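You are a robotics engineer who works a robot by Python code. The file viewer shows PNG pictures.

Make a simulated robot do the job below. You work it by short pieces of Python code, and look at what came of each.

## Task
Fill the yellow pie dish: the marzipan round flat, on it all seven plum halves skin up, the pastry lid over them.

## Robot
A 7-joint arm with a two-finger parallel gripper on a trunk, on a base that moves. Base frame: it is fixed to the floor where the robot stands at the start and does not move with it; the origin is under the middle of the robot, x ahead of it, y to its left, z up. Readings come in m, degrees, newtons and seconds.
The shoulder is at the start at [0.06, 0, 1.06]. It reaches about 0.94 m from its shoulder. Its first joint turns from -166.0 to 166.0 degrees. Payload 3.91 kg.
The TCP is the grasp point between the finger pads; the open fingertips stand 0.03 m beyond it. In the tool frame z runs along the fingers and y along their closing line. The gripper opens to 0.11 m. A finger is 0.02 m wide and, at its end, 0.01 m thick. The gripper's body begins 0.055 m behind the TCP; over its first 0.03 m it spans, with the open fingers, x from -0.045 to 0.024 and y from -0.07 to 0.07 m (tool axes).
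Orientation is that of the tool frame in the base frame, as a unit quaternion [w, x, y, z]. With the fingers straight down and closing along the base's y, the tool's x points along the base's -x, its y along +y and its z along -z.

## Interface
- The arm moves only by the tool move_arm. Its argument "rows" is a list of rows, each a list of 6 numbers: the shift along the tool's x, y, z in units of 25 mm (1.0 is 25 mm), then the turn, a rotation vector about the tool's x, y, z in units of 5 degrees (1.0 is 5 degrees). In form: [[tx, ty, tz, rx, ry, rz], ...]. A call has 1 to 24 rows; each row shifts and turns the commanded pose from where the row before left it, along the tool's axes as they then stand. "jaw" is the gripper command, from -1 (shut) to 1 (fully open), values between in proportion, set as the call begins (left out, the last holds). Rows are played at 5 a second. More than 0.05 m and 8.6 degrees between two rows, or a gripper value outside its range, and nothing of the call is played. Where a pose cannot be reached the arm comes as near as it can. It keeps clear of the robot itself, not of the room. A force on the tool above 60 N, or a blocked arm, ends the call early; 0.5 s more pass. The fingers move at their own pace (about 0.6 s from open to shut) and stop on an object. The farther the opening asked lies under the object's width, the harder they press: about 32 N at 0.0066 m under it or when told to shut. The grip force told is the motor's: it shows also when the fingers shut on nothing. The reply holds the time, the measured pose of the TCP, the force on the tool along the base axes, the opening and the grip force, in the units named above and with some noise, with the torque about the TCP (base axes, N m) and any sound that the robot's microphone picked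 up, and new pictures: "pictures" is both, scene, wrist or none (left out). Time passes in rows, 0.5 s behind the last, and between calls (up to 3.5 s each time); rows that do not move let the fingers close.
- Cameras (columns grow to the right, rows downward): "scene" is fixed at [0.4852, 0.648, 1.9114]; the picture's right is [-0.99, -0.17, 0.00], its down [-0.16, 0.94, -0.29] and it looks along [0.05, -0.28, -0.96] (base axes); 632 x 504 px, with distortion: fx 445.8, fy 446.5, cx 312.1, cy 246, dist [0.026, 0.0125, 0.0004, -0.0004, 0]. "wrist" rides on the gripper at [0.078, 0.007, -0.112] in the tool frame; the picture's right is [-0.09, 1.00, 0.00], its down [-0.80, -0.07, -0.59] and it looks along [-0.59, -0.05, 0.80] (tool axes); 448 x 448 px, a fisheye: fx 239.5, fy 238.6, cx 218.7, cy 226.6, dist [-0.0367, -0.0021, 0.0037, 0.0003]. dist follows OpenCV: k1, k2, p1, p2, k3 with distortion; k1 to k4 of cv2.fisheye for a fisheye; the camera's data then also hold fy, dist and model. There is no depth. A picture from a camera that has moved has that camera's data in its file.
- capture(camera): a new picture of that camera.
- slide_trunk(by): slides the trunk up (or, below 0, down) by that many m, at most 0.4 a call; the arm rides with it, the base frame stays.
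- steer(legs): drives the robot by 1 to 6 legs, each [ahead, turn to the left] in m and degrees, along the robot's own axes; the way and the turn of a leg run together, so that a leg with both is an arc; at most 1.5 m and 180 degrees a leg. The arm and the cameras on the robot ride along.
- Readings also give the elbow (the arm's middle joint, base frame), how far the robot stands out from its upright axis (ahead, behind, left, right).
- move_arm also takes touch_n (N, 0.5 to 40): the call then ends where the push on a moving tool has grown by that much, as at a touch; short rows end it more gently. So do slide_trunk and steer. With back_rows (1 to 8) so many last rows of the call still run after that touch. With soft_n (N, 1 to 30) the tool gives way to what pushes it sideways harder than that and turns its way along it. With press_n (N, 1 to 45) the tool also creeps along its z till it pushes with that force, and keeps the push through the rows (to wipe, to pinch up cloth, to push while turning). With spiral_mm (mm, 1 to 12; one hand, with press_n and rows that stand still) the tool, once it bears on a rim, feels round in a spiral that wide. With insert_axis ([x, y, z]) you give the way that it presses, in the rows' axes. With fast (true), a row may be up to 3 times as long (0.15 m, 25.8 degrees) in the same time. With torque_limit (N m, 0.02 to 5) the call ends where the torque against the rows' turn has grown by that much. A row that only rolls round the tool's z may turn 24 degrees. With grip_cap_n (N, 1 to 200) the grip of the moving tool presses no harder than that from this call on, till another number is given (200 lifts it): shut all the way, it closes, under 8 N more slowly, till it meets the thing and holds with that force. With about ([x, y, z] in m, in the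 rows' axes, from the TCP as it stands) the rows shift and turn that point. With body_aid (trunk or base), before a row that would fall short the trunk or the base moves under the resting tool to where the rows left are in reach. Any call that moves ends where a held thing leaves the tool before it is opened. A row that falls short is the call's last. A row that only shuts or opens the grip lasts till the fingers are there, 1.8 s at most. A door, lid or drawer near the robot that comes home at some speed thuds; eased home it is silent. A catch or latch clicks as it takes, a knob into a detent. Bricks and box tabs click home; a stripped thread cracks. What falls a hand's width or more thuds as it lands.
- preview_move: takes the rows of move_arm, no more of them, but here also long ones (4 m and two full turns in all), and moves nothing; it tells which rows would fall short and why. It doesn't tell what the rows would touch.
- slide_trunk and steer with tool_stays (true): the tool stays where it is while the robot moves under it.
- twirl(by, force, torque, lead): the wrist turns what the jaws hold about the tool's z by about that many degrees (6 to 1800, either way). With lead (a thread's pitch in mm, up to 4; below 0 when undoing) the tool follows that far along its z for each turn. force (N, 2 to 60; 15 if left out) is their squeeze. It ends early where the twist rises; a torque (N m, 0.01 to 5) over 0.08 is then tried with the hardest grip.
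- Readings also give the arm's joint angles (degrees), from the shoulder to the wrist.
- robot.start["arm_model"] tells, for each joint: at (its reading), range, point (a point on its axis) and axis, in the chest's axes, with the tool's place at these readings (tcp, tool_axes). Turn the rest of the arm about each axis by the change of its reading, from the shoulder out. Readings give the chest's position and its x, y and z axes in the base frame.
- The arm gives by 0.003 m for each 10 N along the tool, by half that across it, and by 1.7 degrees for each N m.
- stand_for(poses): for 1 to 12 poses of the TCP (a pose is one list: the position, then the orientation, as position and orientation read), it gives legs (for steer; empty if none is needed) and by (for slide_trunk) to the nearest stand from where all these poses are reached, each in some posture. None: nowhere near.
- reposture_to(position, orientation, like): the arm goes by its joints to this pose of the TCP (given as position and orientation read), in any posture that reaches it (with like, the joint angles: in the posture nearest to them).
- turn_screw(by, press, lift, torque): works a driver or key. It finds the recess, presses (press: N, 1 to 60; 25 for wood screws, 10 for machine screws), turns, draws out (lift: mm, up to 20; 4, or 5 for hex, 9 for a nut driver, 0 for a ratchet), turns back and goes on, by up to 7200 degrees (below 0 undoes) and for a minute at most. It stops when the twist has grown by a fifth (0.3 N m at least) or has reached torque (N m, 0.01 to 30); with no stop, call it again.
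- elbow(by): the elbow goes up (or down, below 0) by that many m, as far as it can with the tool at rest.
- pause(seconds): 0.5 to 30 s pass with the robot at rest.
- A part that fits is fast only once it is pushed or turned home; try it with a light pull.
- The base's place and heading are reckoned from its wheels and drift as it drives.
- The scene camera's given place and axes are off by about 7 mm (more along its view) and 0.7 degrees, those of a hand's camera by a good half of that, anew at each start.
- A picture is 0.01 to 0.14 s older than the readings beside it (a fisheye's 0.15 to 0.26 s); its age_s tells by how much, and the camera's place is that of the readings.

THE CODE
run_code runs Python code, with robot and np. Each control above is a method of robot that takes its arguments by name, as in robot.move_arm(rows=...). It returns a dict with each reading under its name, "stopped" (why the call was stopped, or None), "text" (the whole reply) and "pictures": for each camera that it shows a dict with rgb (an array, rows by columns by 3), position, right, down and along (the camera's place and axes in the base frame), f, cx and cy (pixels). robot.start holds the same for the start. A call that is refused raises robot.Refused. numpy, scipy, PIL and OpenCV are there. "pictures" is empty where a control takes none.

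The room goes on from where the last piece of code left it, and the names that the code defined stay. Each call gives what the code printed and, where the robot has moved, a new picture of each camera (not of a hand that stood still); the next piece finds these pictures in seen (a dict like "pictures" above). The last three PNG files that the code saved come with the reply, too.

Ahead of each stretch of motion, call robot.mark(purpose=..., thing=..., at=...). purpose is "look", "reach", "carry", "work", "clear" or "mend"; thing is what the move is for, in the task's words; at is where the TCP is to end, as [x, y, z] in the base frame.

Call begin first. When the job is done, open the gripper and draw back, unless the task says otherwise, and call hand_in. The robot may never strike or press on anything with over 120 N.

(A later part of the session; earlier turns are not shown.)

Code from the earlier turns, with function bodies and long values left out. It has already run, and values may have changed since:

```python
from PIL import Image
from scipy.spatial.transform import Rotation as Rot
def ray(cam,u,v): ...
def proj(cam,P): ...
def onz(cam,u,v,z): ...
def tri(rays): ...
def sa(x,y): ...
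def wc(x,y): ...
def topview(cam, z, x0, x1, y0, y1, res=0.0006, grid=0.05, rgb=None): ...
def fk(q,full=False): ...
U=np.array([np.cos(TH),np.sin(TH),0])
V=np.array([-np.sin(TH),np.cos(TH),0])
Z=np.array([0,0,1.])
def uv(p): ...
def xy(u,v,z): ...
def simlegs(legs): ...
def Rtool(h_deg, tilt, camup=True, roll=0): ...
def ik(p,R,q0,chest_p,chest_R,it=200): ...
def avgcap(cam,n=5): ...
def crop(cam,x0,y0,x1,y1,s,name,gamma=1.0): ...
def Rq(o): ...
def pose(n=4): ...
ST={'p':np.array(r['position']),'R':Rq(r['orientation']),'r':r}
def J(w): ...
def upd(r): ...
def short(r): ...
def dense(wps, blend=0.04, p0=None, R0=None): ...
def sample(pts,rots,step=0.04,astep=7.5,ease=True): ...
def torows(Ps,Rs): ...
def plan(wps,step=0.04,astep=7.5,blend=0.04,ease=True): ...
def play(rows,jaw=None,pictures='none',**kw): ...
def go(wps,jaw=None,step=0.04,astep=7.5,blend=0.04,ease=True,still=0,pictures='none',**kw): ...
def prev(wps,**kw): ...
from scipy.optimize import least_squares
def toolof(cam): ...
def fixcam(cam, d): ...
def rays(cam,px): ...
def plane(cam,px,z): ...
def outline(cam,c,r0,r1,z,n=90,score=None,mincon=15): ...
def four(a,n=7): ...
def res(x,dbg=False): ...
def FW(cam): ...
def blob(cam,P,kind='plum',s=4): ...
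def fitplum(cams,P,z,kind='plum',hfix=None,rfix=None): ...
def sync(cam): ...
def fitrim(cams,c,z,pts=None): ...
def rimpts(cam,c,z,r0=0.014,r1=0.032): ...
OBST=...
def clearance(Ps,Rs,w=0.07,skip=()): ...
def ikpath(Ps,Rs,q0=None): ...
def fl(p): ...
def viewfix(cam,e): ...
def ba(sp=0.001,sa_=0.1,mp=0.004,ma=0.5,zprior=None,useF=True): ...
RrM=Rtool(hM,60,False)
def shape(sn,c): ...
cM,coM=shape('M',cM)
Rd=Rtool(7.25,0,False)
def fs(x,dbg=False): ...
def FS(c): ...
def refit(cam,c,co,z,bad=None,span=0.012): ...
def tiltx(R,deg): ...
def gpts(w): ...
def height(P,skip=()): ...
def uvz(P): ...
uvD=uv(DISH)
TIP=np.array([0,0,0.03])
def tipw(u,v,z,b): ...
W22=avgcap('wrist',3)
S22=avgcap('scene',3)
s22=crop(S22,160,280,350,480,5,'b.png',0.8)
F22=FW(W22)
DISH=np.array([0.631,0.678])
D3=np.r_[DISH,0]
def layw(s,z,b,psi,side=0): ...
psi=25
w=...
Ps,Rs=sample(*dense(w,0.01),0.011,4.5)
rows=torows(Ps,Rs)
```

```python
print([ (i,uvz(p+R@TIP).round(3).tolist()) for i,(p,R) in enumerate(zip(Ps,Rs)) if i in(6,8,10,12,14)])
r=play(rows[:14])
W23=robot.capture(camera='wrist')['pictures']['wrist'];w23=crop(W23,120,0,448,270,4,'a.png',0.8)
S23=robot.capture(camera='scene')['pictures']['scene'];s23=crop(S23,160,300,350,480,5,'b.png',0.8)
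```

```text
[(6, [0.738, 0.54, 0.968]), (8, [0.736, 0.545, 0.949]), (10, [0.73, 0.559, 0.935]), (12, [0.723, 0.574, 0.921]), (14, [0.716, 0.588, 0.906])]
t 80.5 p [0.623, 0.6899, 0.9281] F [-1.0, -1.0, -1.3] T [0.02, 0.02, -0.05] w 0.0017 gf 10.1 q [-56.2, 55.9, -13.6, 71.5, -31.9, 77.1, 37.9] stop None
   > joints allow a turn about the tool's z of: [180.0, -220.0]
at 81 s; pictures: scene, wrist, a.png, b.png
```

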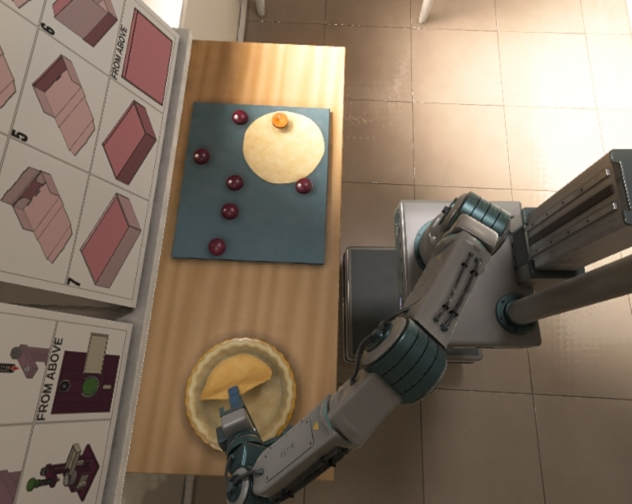

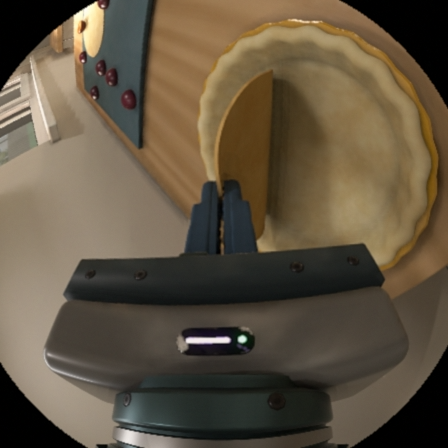

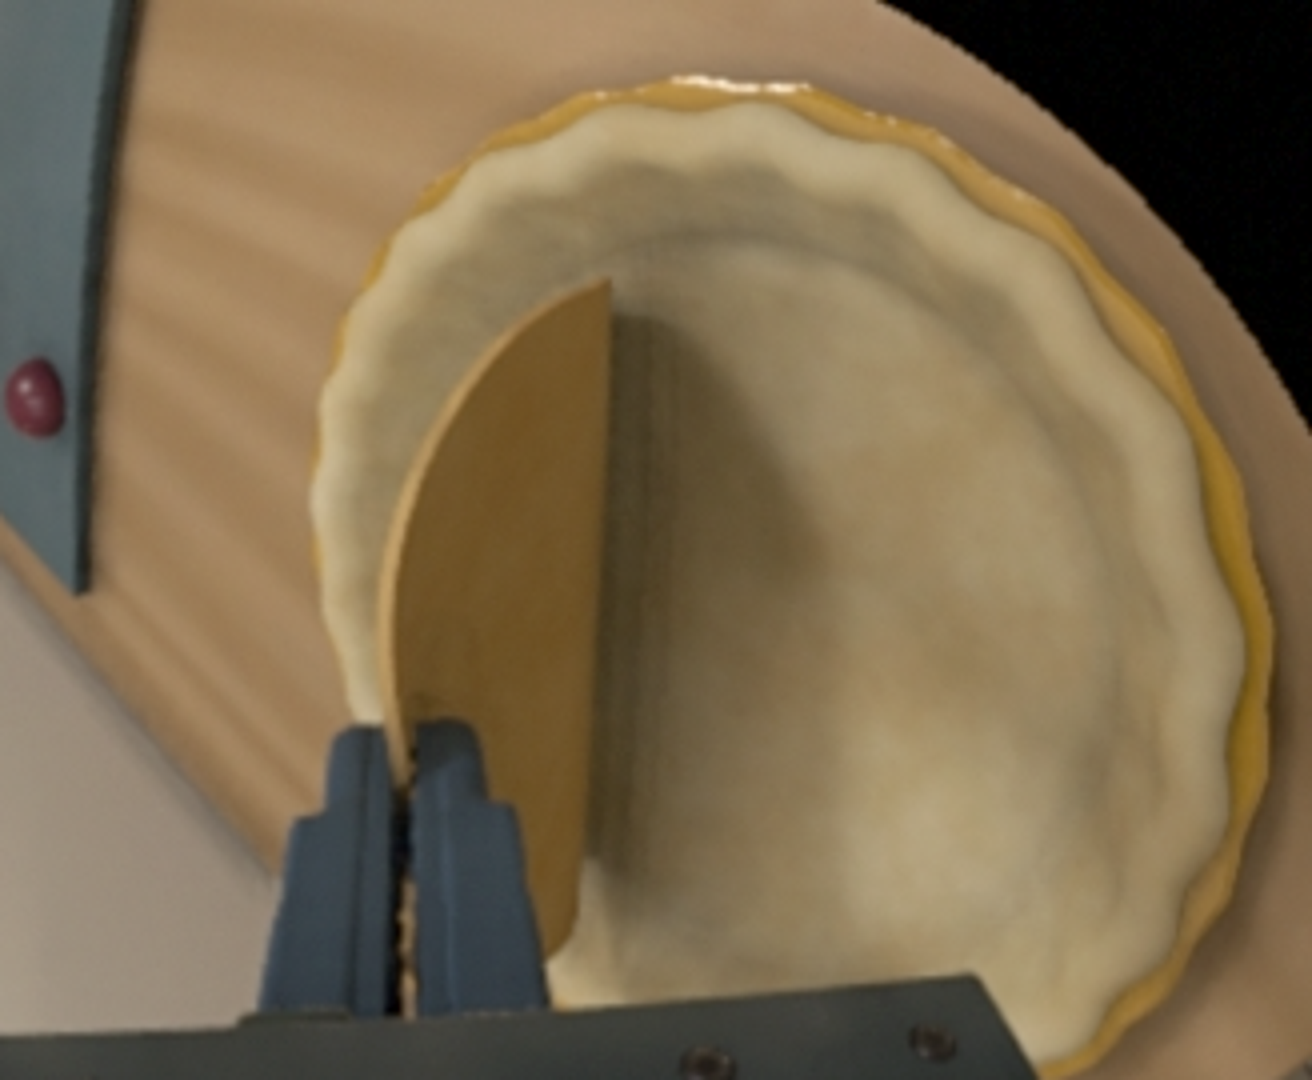

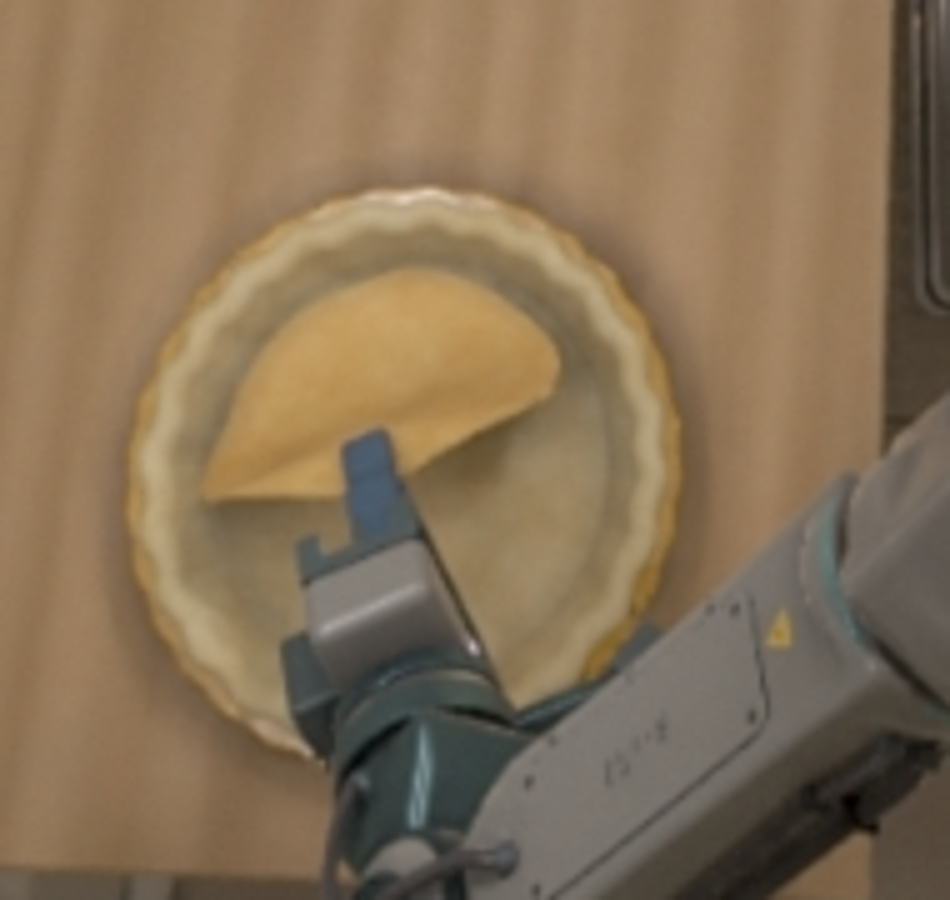

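```python
r=play(rows[14:])
W24=robot.capture(camera='wrist')['pictures']['wrist'];w24=crop(W24,100,0,448,270,4,'a.png',0.8)
S24=avgcap('scene',3);Image.fromarray(topview(FS(S24),0.812,0.48,0.80,0.52,0.84,0.00035)).save('b.png')
print(uvz(ST['p']+ST['R']@TIP))
```

```text
t 83.1 p [0.5929, 0.7381, 0.854] F [0.4, -0.5, -0.7] T [0.02, 0.02, -0.01] w 0.0017 gf 10.2 q [-57.3, 64.6, -10.3, 63.9, -28.0, 75.6, 41.3] stop None
   > joints allow a turn about the tool's z of: [170.0, -230.0]
[0.6899 0.6392 0.8318]
at 83 s; pictures: scene, wrist, a.png, b.png
```

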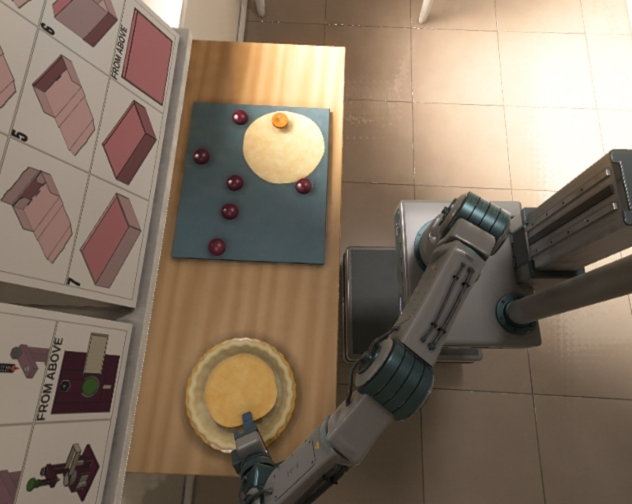

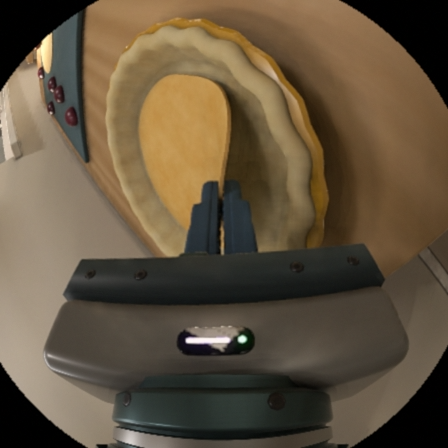

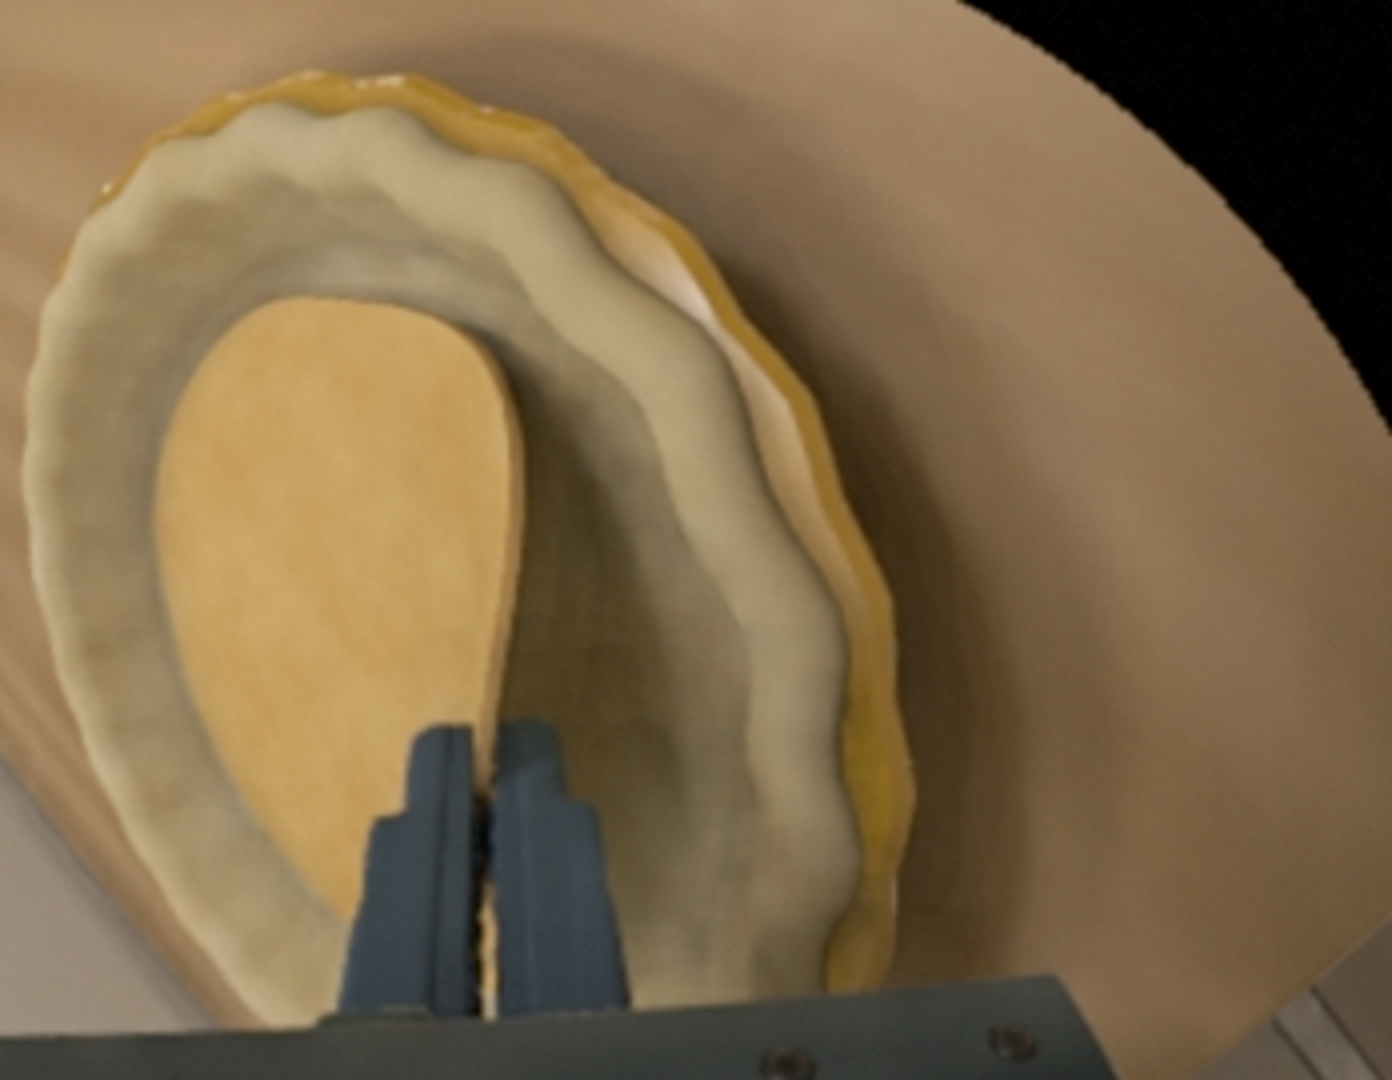

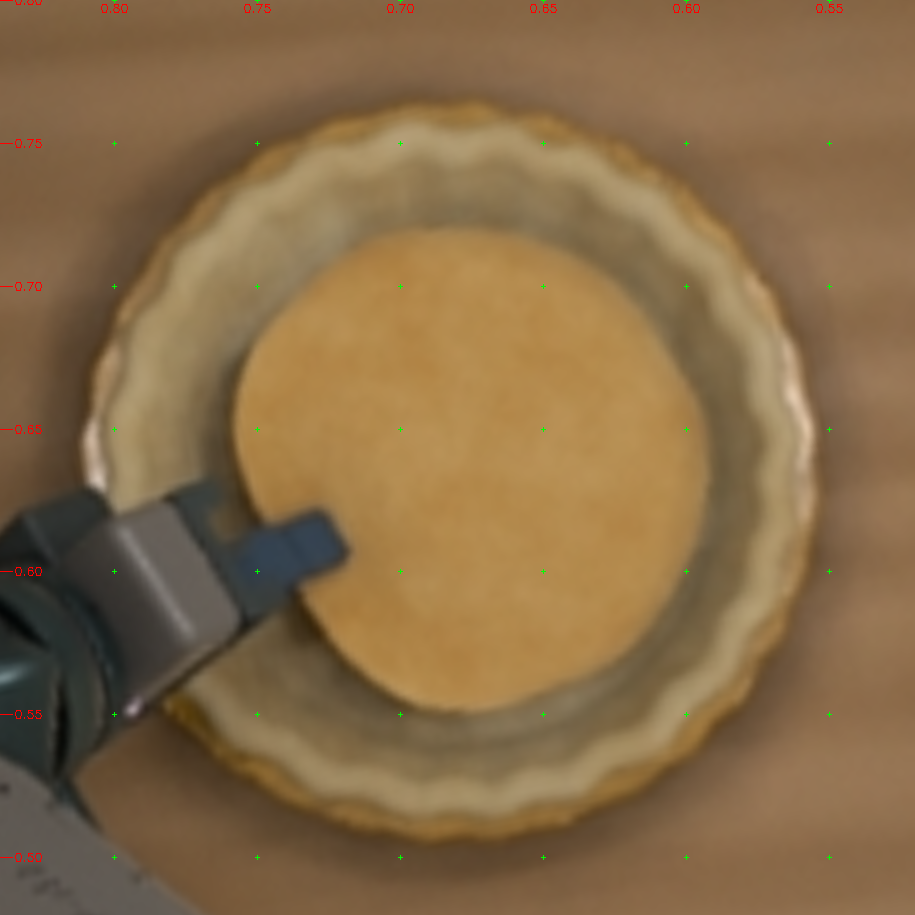

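```python
e1=layw(0.0585,0.831,38,psi,.002)
G=np.array([[0,0.007+ (0.010 if z>0.003 else 0.015),z] for z in np.linspace(0.028,-0.05,30)]);P=e1[0]+G@e1[1].T;print((P[:,2]-height(P)).min())
r=go([e1],step=0.003,astep=2,ease=False)
robot.mark(purpose='clear',thing='marzipan round',at=fl(e1[0]-0.05*e1[1][:,2]))
r=play([[0]*6],jaw=J(0.014))
r=play([[0,0,-0.2,0,0,0]]+[[0,0,-0.4,0,0,0]]*3+[[0,0,-0.6,0,0,0]])
W25=robot.capture(camera='wrist')['pictures']['wrist'];w25=crop(W25,100,0,448,270,4,'a.png',0.8)
S25=avgcap('scene',3);Image.fromarray(topview(FS(S25),0.812,0.48,0.80,0.52,0.84,0.00035)).save('b.png')
```

```text
0.01110977642667721
t 84.3 p [0.5913, 0.7428, 0.8548] F [-0.5, 1.4, -0.2] T [-0.02, 0.0, -0.02] w 0.0017 gf 9.5 q [-56.0, 63.3, -8.7, 64.3, -26.3, 73.9, 40.2] stop None
   > joints allow a turn about the tool's z of: [170.0, -230.0]
t 84.9 p [0.5912, 0.7431, 0.8549] F [-0.2, 0.8, 0.5] T [-0.01, 0.01, 0.0] w 0.0142 gf 0.0 q [-56.0, 63.3, -8.7, 64.2, -26.3, 74.0, 40.2] stop None
   > mean force: [-0.1, 0.39, -0.19]
   > joints allow a turn about the tool's z of: [170.0, -230.0]
t 86.4 p [0.5745, 0.7704, 0.894] F [-0.2, -0.6, -0.2] T [-0.01, 0.02, -0.02] w 0.0141 gf 0.1 q [-57.8, 62.3, -8.1, 59.2, -25.5, 80.4, 39.0] stop None
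   > joints allow a turn about the tool's z of: [170.0, -220.0]
at 86 s; pictures: scene, wrist, a.png, b.png
```

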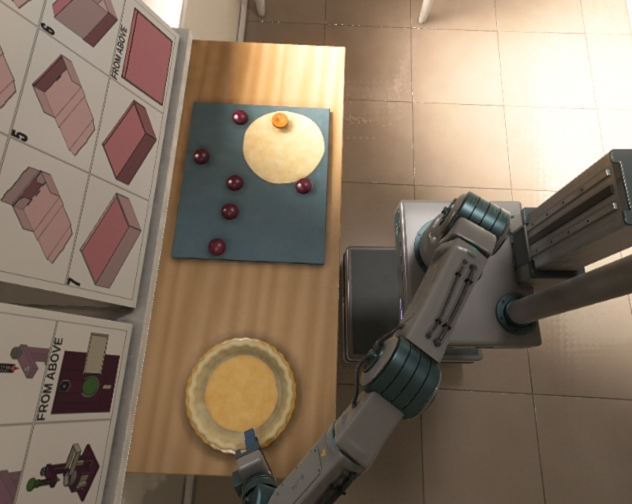

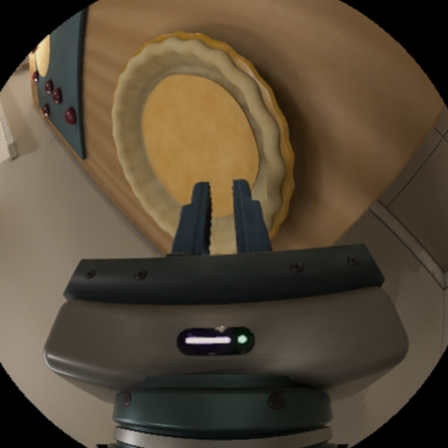

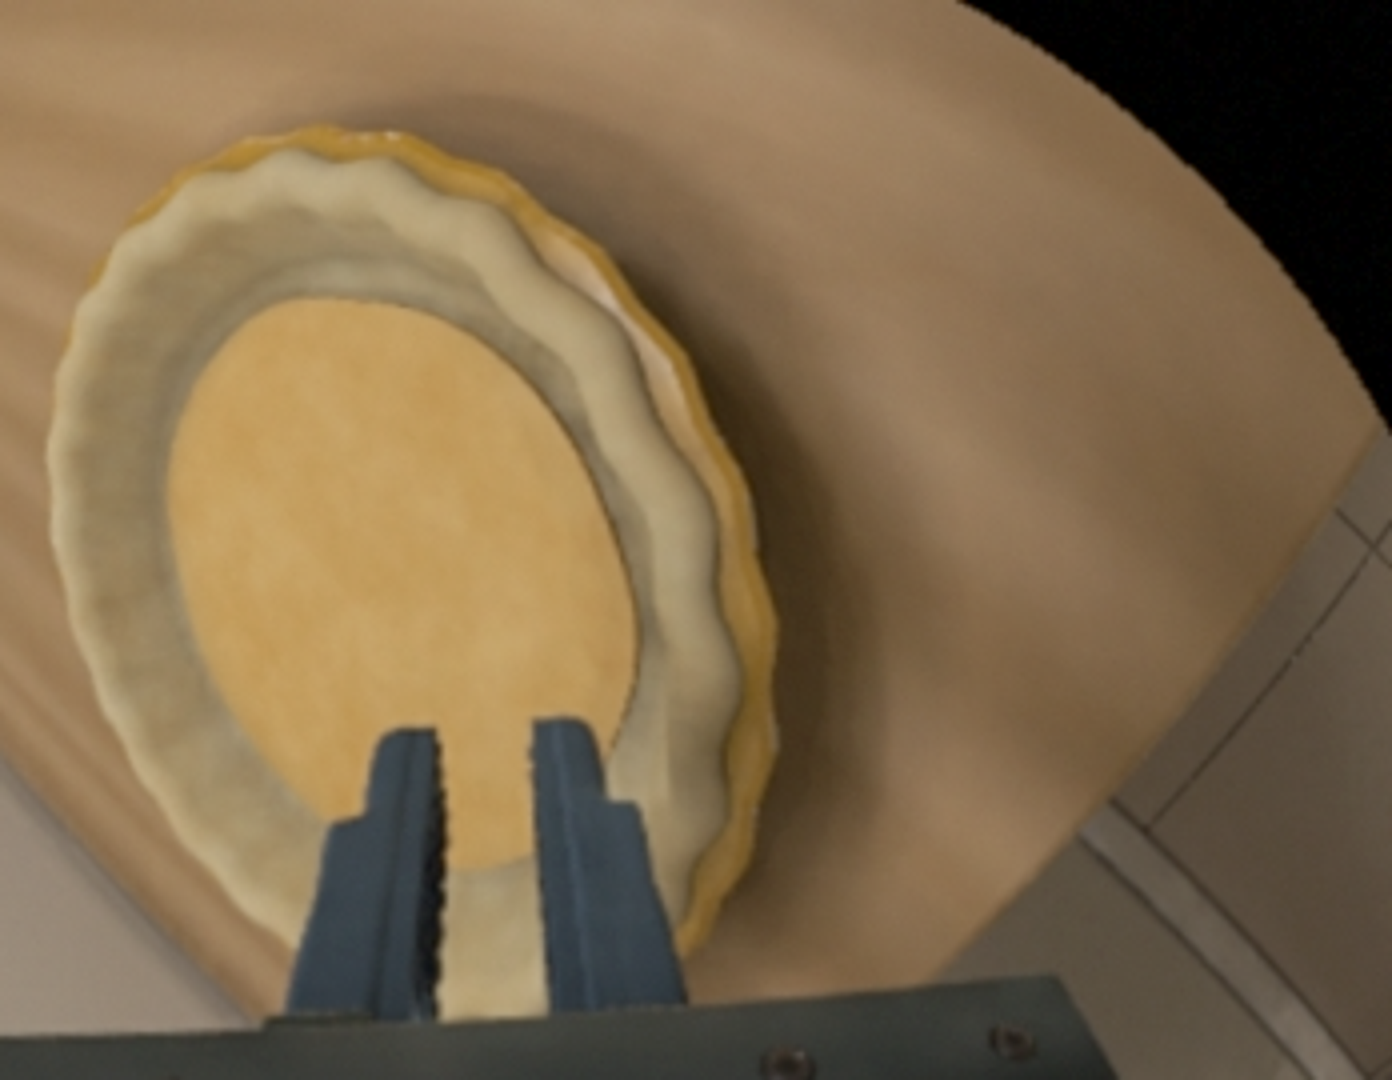

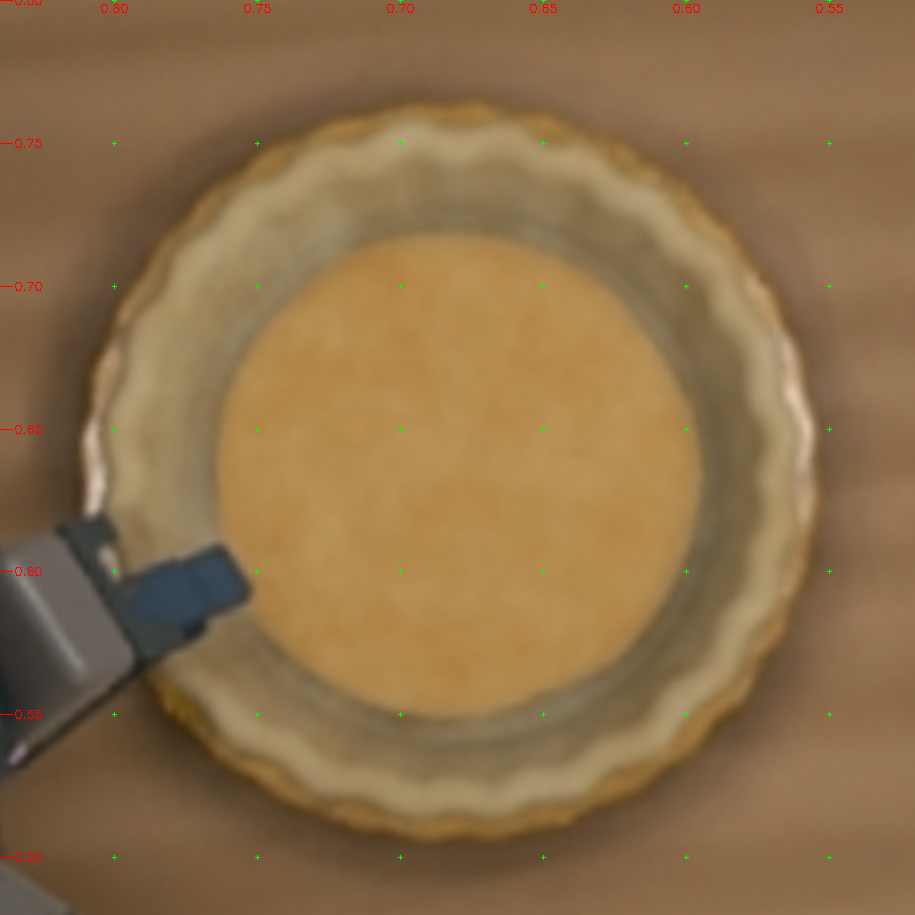

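```python
F25=FW(W25)
x,n,e=refit(F25,[0.633,0.678],coM,0.813,bad=lambda p:(p[:,1]>176)&(p[:,0]>175)&(p[:,0]<270),span=0.008);print('marzipan',x,n,e)
CD=np.array([0.6325,0.6775,0])
hL=-82.75
RgL=Rtool(hL,66,True);CL=np.array([0.679,-0.040,0.834])
gL=CL+0.0005*Z-0.021*RgL[:,2];preL=gL-0.04*RgL[:,2]+0.02*Z
w_in=[(xy(0.68,0.50,0.93),Rtool(hL+15,45,True,60)),(preL+0.09*V+0.035*Z,Rtool(hL,62,True,8)),(preL,RgL)]
Ps,Rs=sample(*dense(w_in,0.1),0.045);print(len(Ps),clearance(Ps,Rs,0.068));q1=ikpath(Ps,Rs)
print('grasp',clearance([gL],[RgL],0.068,skip=['oL']))
Ct=RgL.T@(CL-gL);nt=RgL.T@(-Z)
RrL=Rtool(hL+180,60,False);al=np.arccos((RrL@nt)[2]);print(np.degrees(al))
Cr=CD-0.044*V+(0.814+0.0222*np.sin(al))*Z;rL=Cr-RrL@Ct
print('release',clearance([rL],[RrL],0.06))
w_fl=[(gL+0.06*Z+0.01*V,Rtool(hL,58,True)),((gL+rL)/2+0.10*Z,Rtool(hL,3,True)),(rL+0.065*Z-0.01*V,Rtool(hL+180,54,False)),(rL+0.012*Z,RrL)]
Ps,Rs=sample(*dense(w_fl,0.06,p0=gL,R0=RgL),0.045,8.2);print(len(Ps),clearance(Ps,Rs,0.046,skip=['oL']));ikpath(Ps,Rs,q1)
prev(w_in)
```

```text
marzipan [ 0.631   0.681  -0.4146] 44 0.8561855836763665
20 {'tip': (0.0063, 0), 'body': (0.0486, 19), 'cam': (0.1611, 0)}
ik err 0.0 min [-58.  38. -34.  59. -85.  38. -19.] max [ -8.  62.  -8. 120. -26.  80.  39.] end [ -8.  55. -34. 114. -85.  38. -18.]
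grasp {'tip': (0.0097, 0), 'body': (0.0123, 0), 'cam': (0.1416, 0)}
54.00000000000001
release {'tip': (0.0075, 0), 'body': (0.0119, 0), 'cam': (0.0149, 0)}
19 {'tip': (0.0097, 0), 'body': (0.0123, 0), 'cam': (0.0269, 18)}
ik err 0.0 min [  -4.   26.  -34.  107.  -90.   19. -117.] max [ 31.  71.  56. 116.  27.  41. -13.] end [  31.   71.   56.  107.   27.   19. -117.]
21 rows
every row is in reach
at 86 s; pictures: scene, wrist
```

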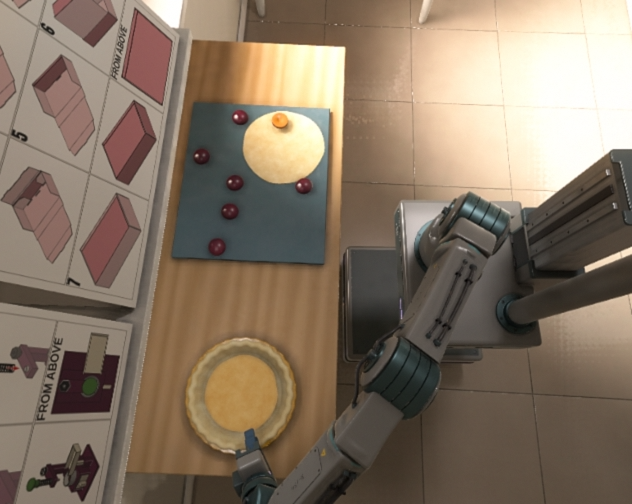

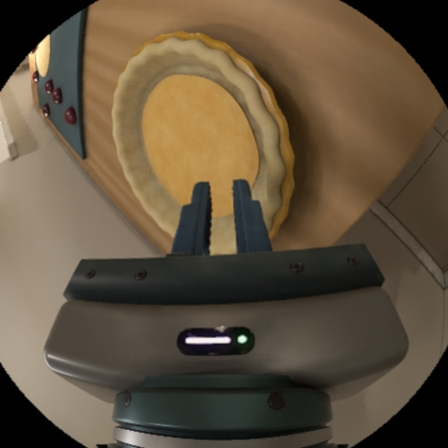

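```python
robot.mark(purpose='reach',thing='cut-side-up plum half on the pastry lid',at=fl(gL))
r=go(w_in,jaw=J(0.068),step=0.045,blend=0.1,still=1)
W26=avgcap('wrist',2);w26=crop(W26,100,80,350,280,5,'a.png',0.8);F26=FW(W26);print(toolof(W26)[0],preL)
def facefit(cam,c,zs):
    E=rimpts(cam,c,zs[1],0.012,0.034);p,R=toolof(cam);out=[]
    for z in zs:
        P=plane(cam,E,z);s=least_squares(lambda x:(np.hypot(P[:,0]-x[0],P[:,1]-x[1])-x[2])/0.0007,[c[0],c[1],0.022],x_scale=.001,loss='cauchy')
        print(z,s.x,len(P),np.median(abs(s.fun)).round(2),R.T@(np.r_[s.x[:2],z]-p));out.append(s.x)
    return out
_=facefit(F26,CL[:2],(0.830,0.834,0.838))
```

```text
t 90.7 p [0.671, 0.016, 0.8792] F [0.4, 0.7, 0.4] T [0.0, -0.01, 0.0] w 0.0678 gf 0.0 q [-7.9, 54.7, -33.0, 114.3, -85.1, 38.8, -18.2] stop None
   > joints allow a turn about the tool's z of: [320.0, -150.0]
[0.6707 0.0153 0.8772] [0.672  0.0153 0.8793]
0.83 [ 0.6788 -0.0453  0.0232] 48 0.66 [-0.0155  0.0002  0.0759]
0.834 [ 0.6783 -0.0422  0.0227] 48 0.65 [-0.0132  0.0004  0.0713]
0.838 [ 0.6778 -0.039   0.0221] 48 0.63 [-0.0109  0.0005  0.0667]
at 91 s; pictures: scene, wrist, a.png
```

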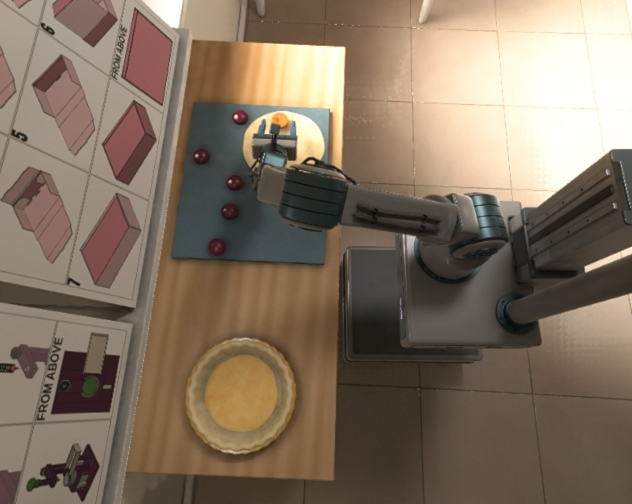

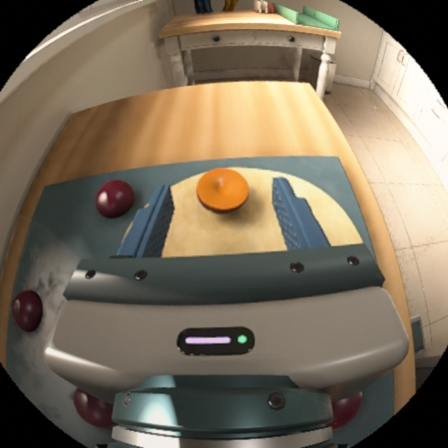

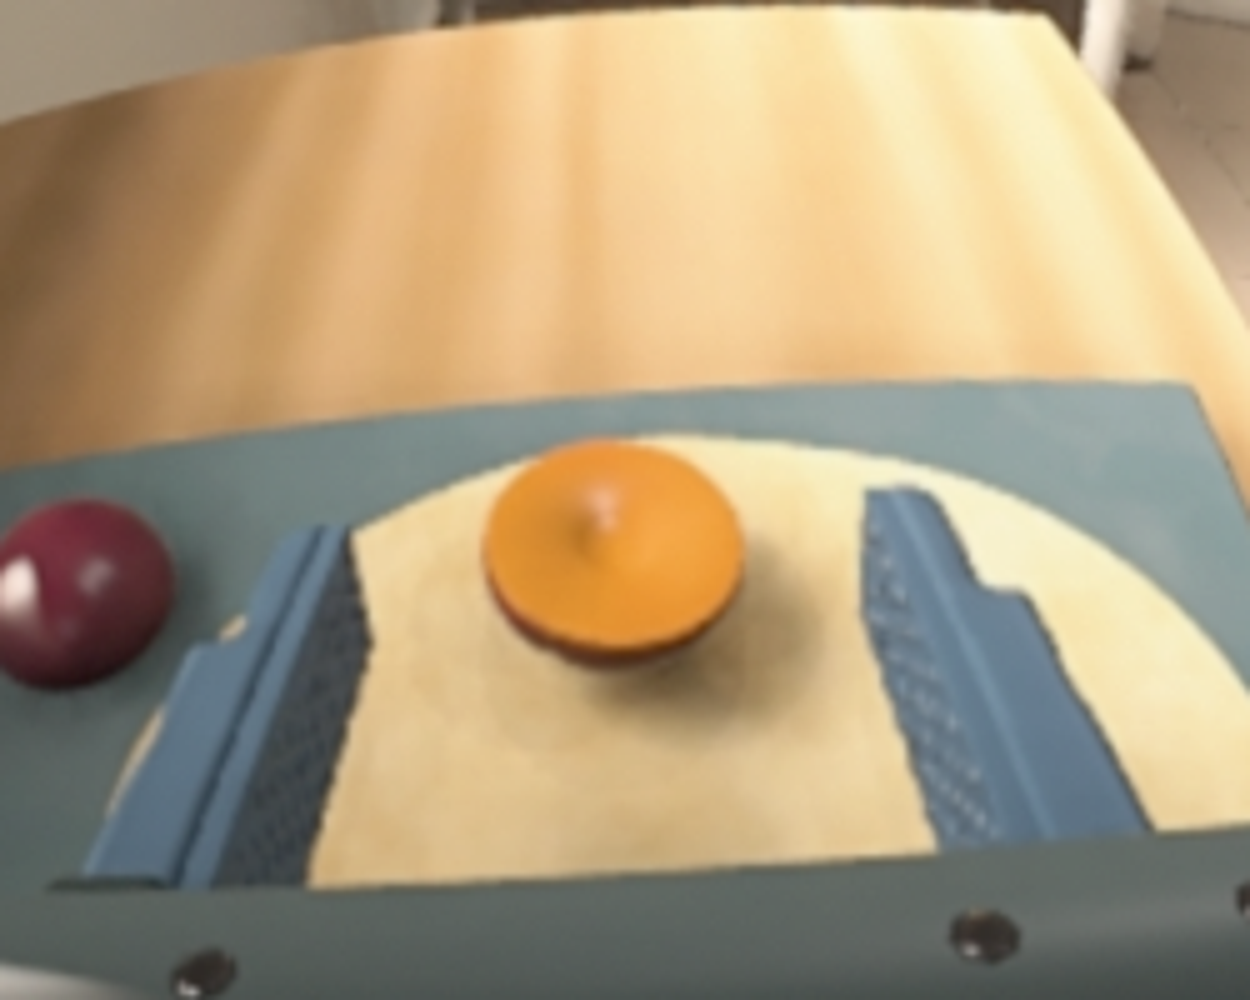

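```python
sync(W26)
CL=np.array([0.6784,-0.043,0.833]);gL=CL+0.001*Z-0.021*RgL[:,2]
r=go([(gL-0.018*RgL[:,2]+0.002*Z,RgL),(gL,RgL)],step=0.015,blend=0.015)
W27=robot.capture(camera='wrist')['pictures']['wrist'];o=facefit(FW(W27),CL[:2],(0.830,0.834,0.838))
r=play([[0]*6]*2,jaw=-1,grip_cap_n=6)
W28=robot.capture(camera='wrist')['pictures']['wrist'];w28=crop(W28,100,80,350,280,5,'a.png',0.8)
```

```text
t 92.1 p [0.6792, -0.0244, 0.8442] F [0.2, 0.4, -0.4] T [0.01, 0.0, -0.04] w 0.0678 gf 0.1 q [-3.5, 61.1, -34.1, 110.2, -90.7, 35.3, -12.6] stop None
   > joints allow a turn about the tool's z of: [180.0, -160.0]
0.83 [ 0.6785 -0.0455  0.0232] 48 0.65 [-0.0006  0.0003  0.0251]
0.834 [ 0.678  -0.0427  0.0225] 48 0.63 [0.0019 0.0005 0.0209]
0.838 [ 0.6775 -0.0399  0.0218] 48 0.61 [0.0044 0.0006 0.0167]
t 94.4 p [0.6783, -0.0249, 0.845] F [0.6, -1.8, -0.4] T [0.01, 0.04, 0.01] w 0.0438 gf 5.1 q [-3.6, 61.2, -34.1, 110.2, -90.7, 35.3, -12.6] stop None
   > mean force: [0.05, -0.06, 0.02]
   > joints allow a turn about the tool's z of: [180.0, -160.0]
at 94 s; pictures: scene, wrist, a.png
```

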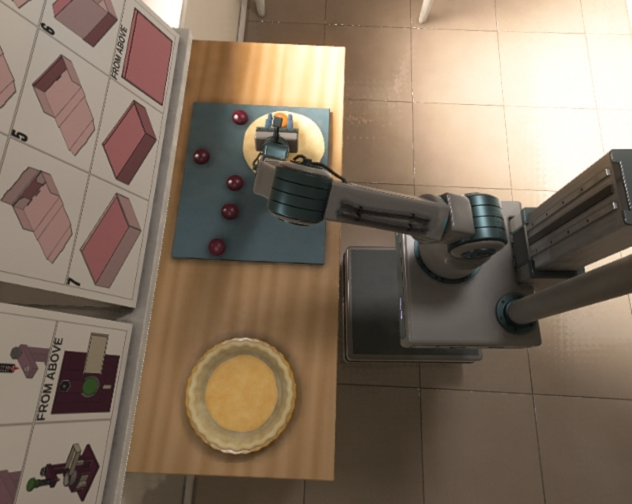

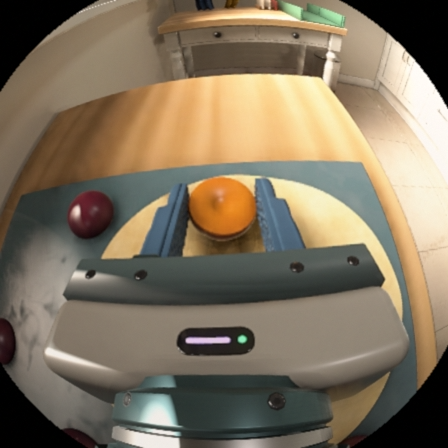

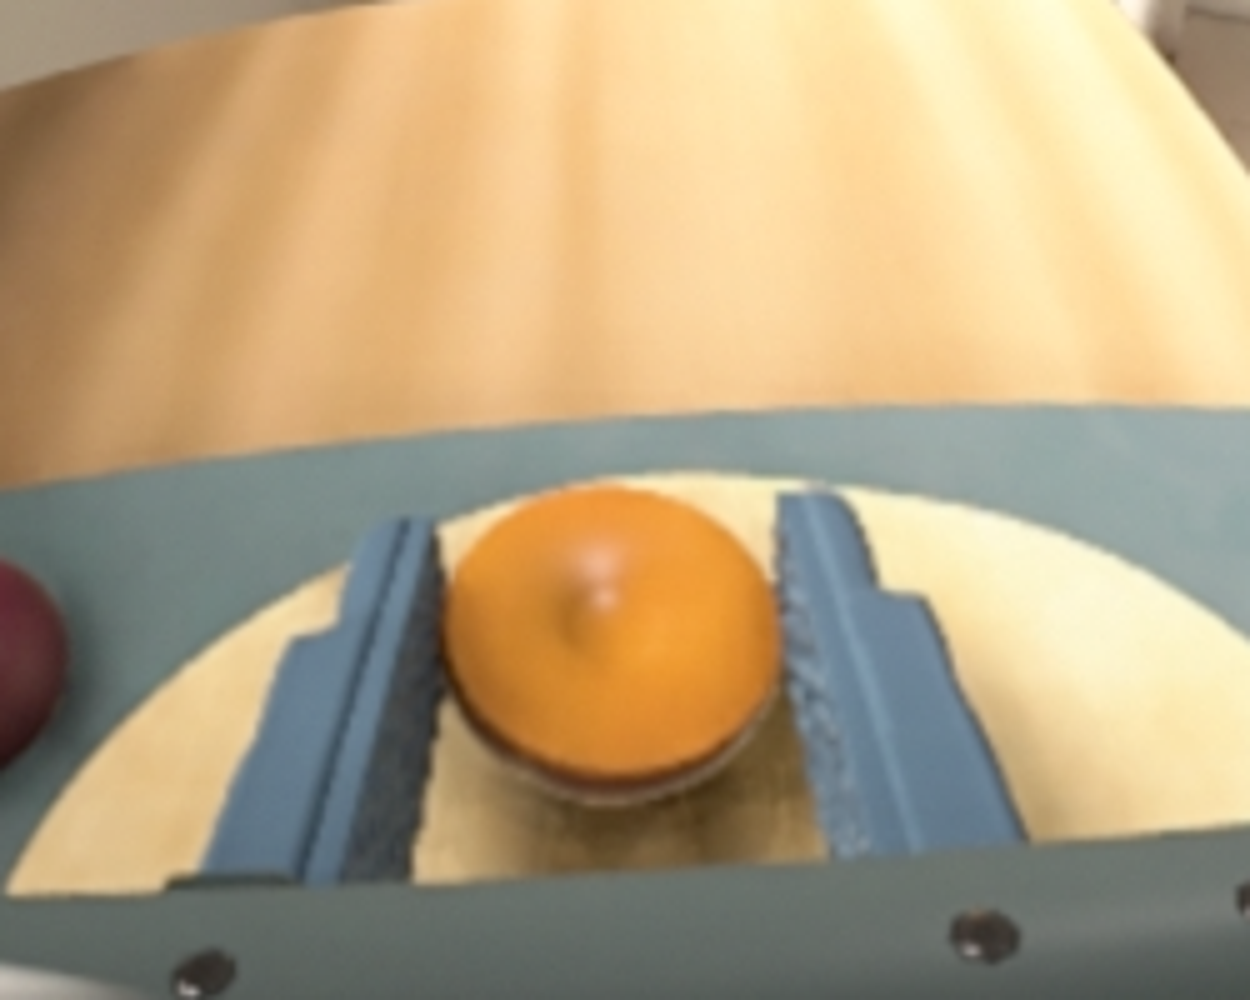

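```python
S28=avgcap('scene',4);FS28=FS(S28)
for n in('oM','p5','p3','p2','p1'):
    x,e=fitplum([FS28],np.array(OBST[n]),0.812,hfix=0.021);print(n,x[:3],uv(x),round(e,2))
x,e=fitplum([F22],np.array(OBST['oM']),0.812,hfix=0.021);print('oM wrist',x[:3],uv(x),e)
print('oM face centre at release',uvz(np.array([0.7688,0.3446,0.8416])+RrM@np.array([0,0,0.02])))
Ct=np.array([0.001,0,0.0205]);RrL=Rtool(hL+180,59,False)
Cr=CD-0.044*V+(0.814+0.0172)*Z;rL=Cr-RrL@Ct
g0=ST['p'].copy()
w_fl=[(g0+0.06*Z+0.01*V,Rtool(hL,58,True)),((g0+rL)/2+0.10*Z,Rtool(hL,3,True)),(rL+0.065*Z-0.01*V,Rtool(hL+180,54,False)),(rL+0.012*Z,RrL)]
rows=plan(w_fl,0.04,7.5,0.06);print(len(rows));pv=robot.preview_move(rows=rows)['text'];print(pv)
if 'every row' in pv:
    robot.mark(purpose='carry',thing='cut-side-up plum half, turned skin up into the dish',at=fl(rL))
    r=play(rows)
    W29=robot.capture(camera='wrist')['pictures']['wrist'];w29=crop(W29,50,30,400,280,4,'a.png',0.7)
    S29=avgcap('scene',3);Image.fromarray(topview(FS(S29),0.82,0.48,0.80,0.45,0.84,0.0004)).save('b.png')
```

```text
oM [0.7717 0.3447 0.0224] [0.809  0.2446] 0.21
p5 [0.7605 0.2434 0.0223] [0.7852 0.1455] 0.14
p3 [0.7654 0.1612 0.0223] [0.7796 0.0633] 0.16
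p2 [0.8717 0.1003 0.0224] [ 0.8774 -0.0105] 0.12
p1 [ 0.7945 -0.0367  0.0222] [ 0.7835 -0.1367] 0.18
oM wrist [0.7714 0.3474 0.021 ] [0.8091 0.2472] 0.2020270647775723
oM face centre at release [0.8061 0.2275 0.8316]
20
every row is in reach
t 98.9 p [0.64, 0.6174, 0.8557] F [0.3, -0.4, -0.3] T [0.01, 0.02, 0.01] w 0.0438 gf 5.2 q [30.2, 70.7, 55.7, 106.7, 24.4, 18.6, -114.6] stop None
   > joints allow a turn about the tool's z of: [320.0, -130.0]
at 99 s; pictures: scene, wrist, a.png, b.png
```

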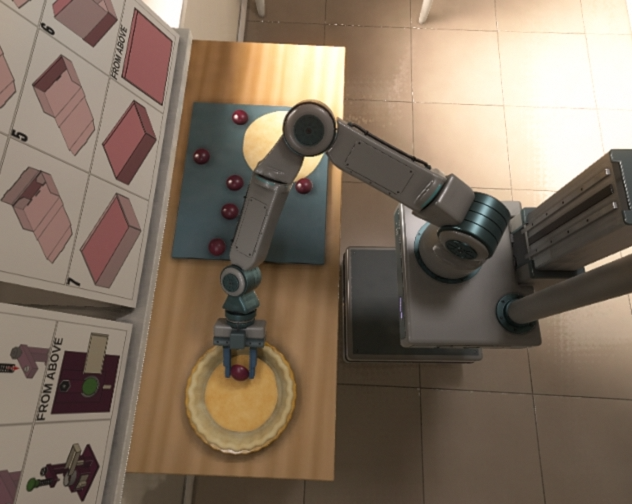

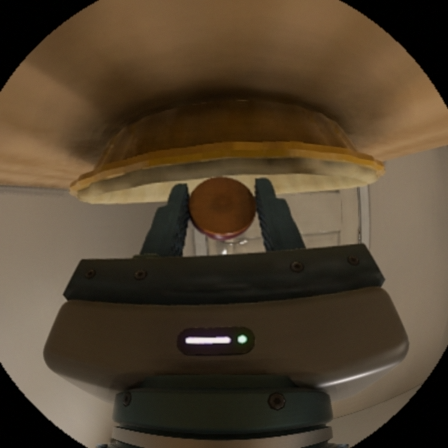

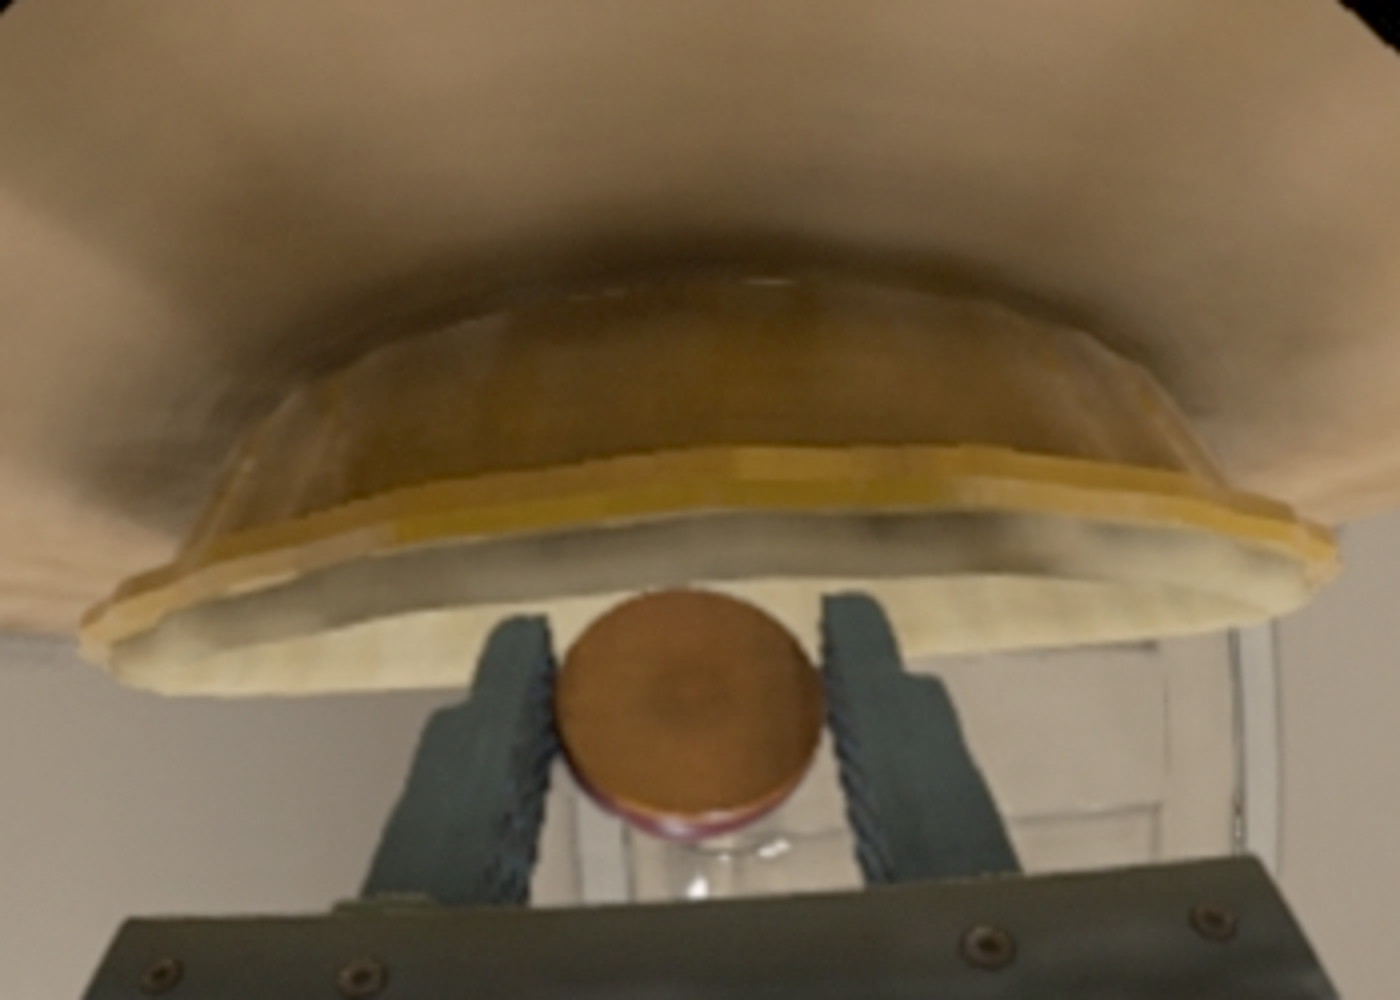

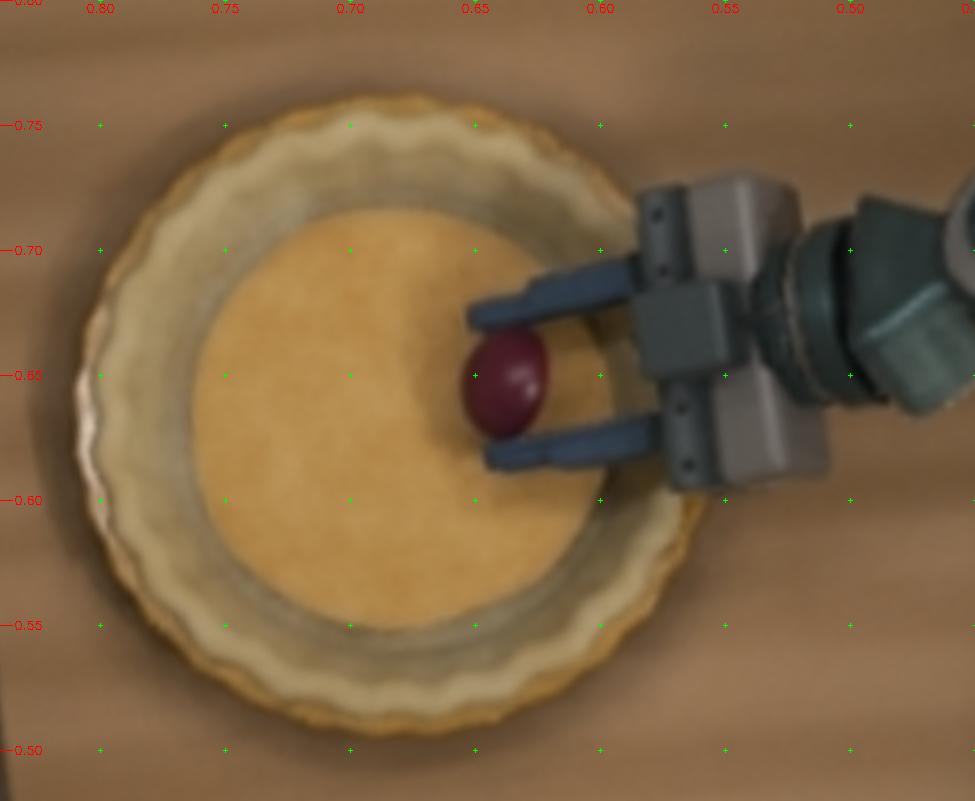

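```python
F29=FW(W29);o,d=ray(F29,*w29(760,577));vv=uv(DISH)[1]-0.113;print('rim top',uvz(o+d*(vv-o@V)/(d@V)))
Rt=ST['R'].T
rows=[fl(np.r_[Rt@(0.005*V-0.005*Z)/0.025,0,0,0])]+[fl(np.r_[Rt@(-0.0015*Z)/0.025,0,0,0])]*8
r=play(rows,touch_n=1.5)
print('face centre',uvz(ST['p']+ST['R']@Ct),clearance([ST['p']],[ST['R']],0.056))
W30=robot.capture(camera='wrist')['pictures']['wrist'];w30=crop(W30,50,30,400,280,4,'a.png',0.7)
```

```text
rim top [0.704  0.4799 0.8376]
t 101.4 p [0.6407, 0.6233, 0.8387] F [-0.8, -0.5, 0.1] T [0.02, 0.0, 0.0] w 0.0438 gf 4.2 q [29.1, 73.0, 55.2, 105.6, 23.6, 17.6, -115.1] stop stopped in row 9: the force on the tool changed by as much as was asked; the commanded pose now lies on the row's line, as far along as the tool got
   > joints allow a turn about the tool's z of: [320.0, -130.0]
   > stopped in row 9: the force on the tool changed by as much as was asked; the commanded pose now lies on the row's line, as far along as the tool got
face centre [0.7142 0.5545 0.8273] {'tip': (0.0036, 0), 'body': (0.0095, 0), 'cam': (0.0143, 0)}
at 101 s; pictures: scene, wrist, a.png
```

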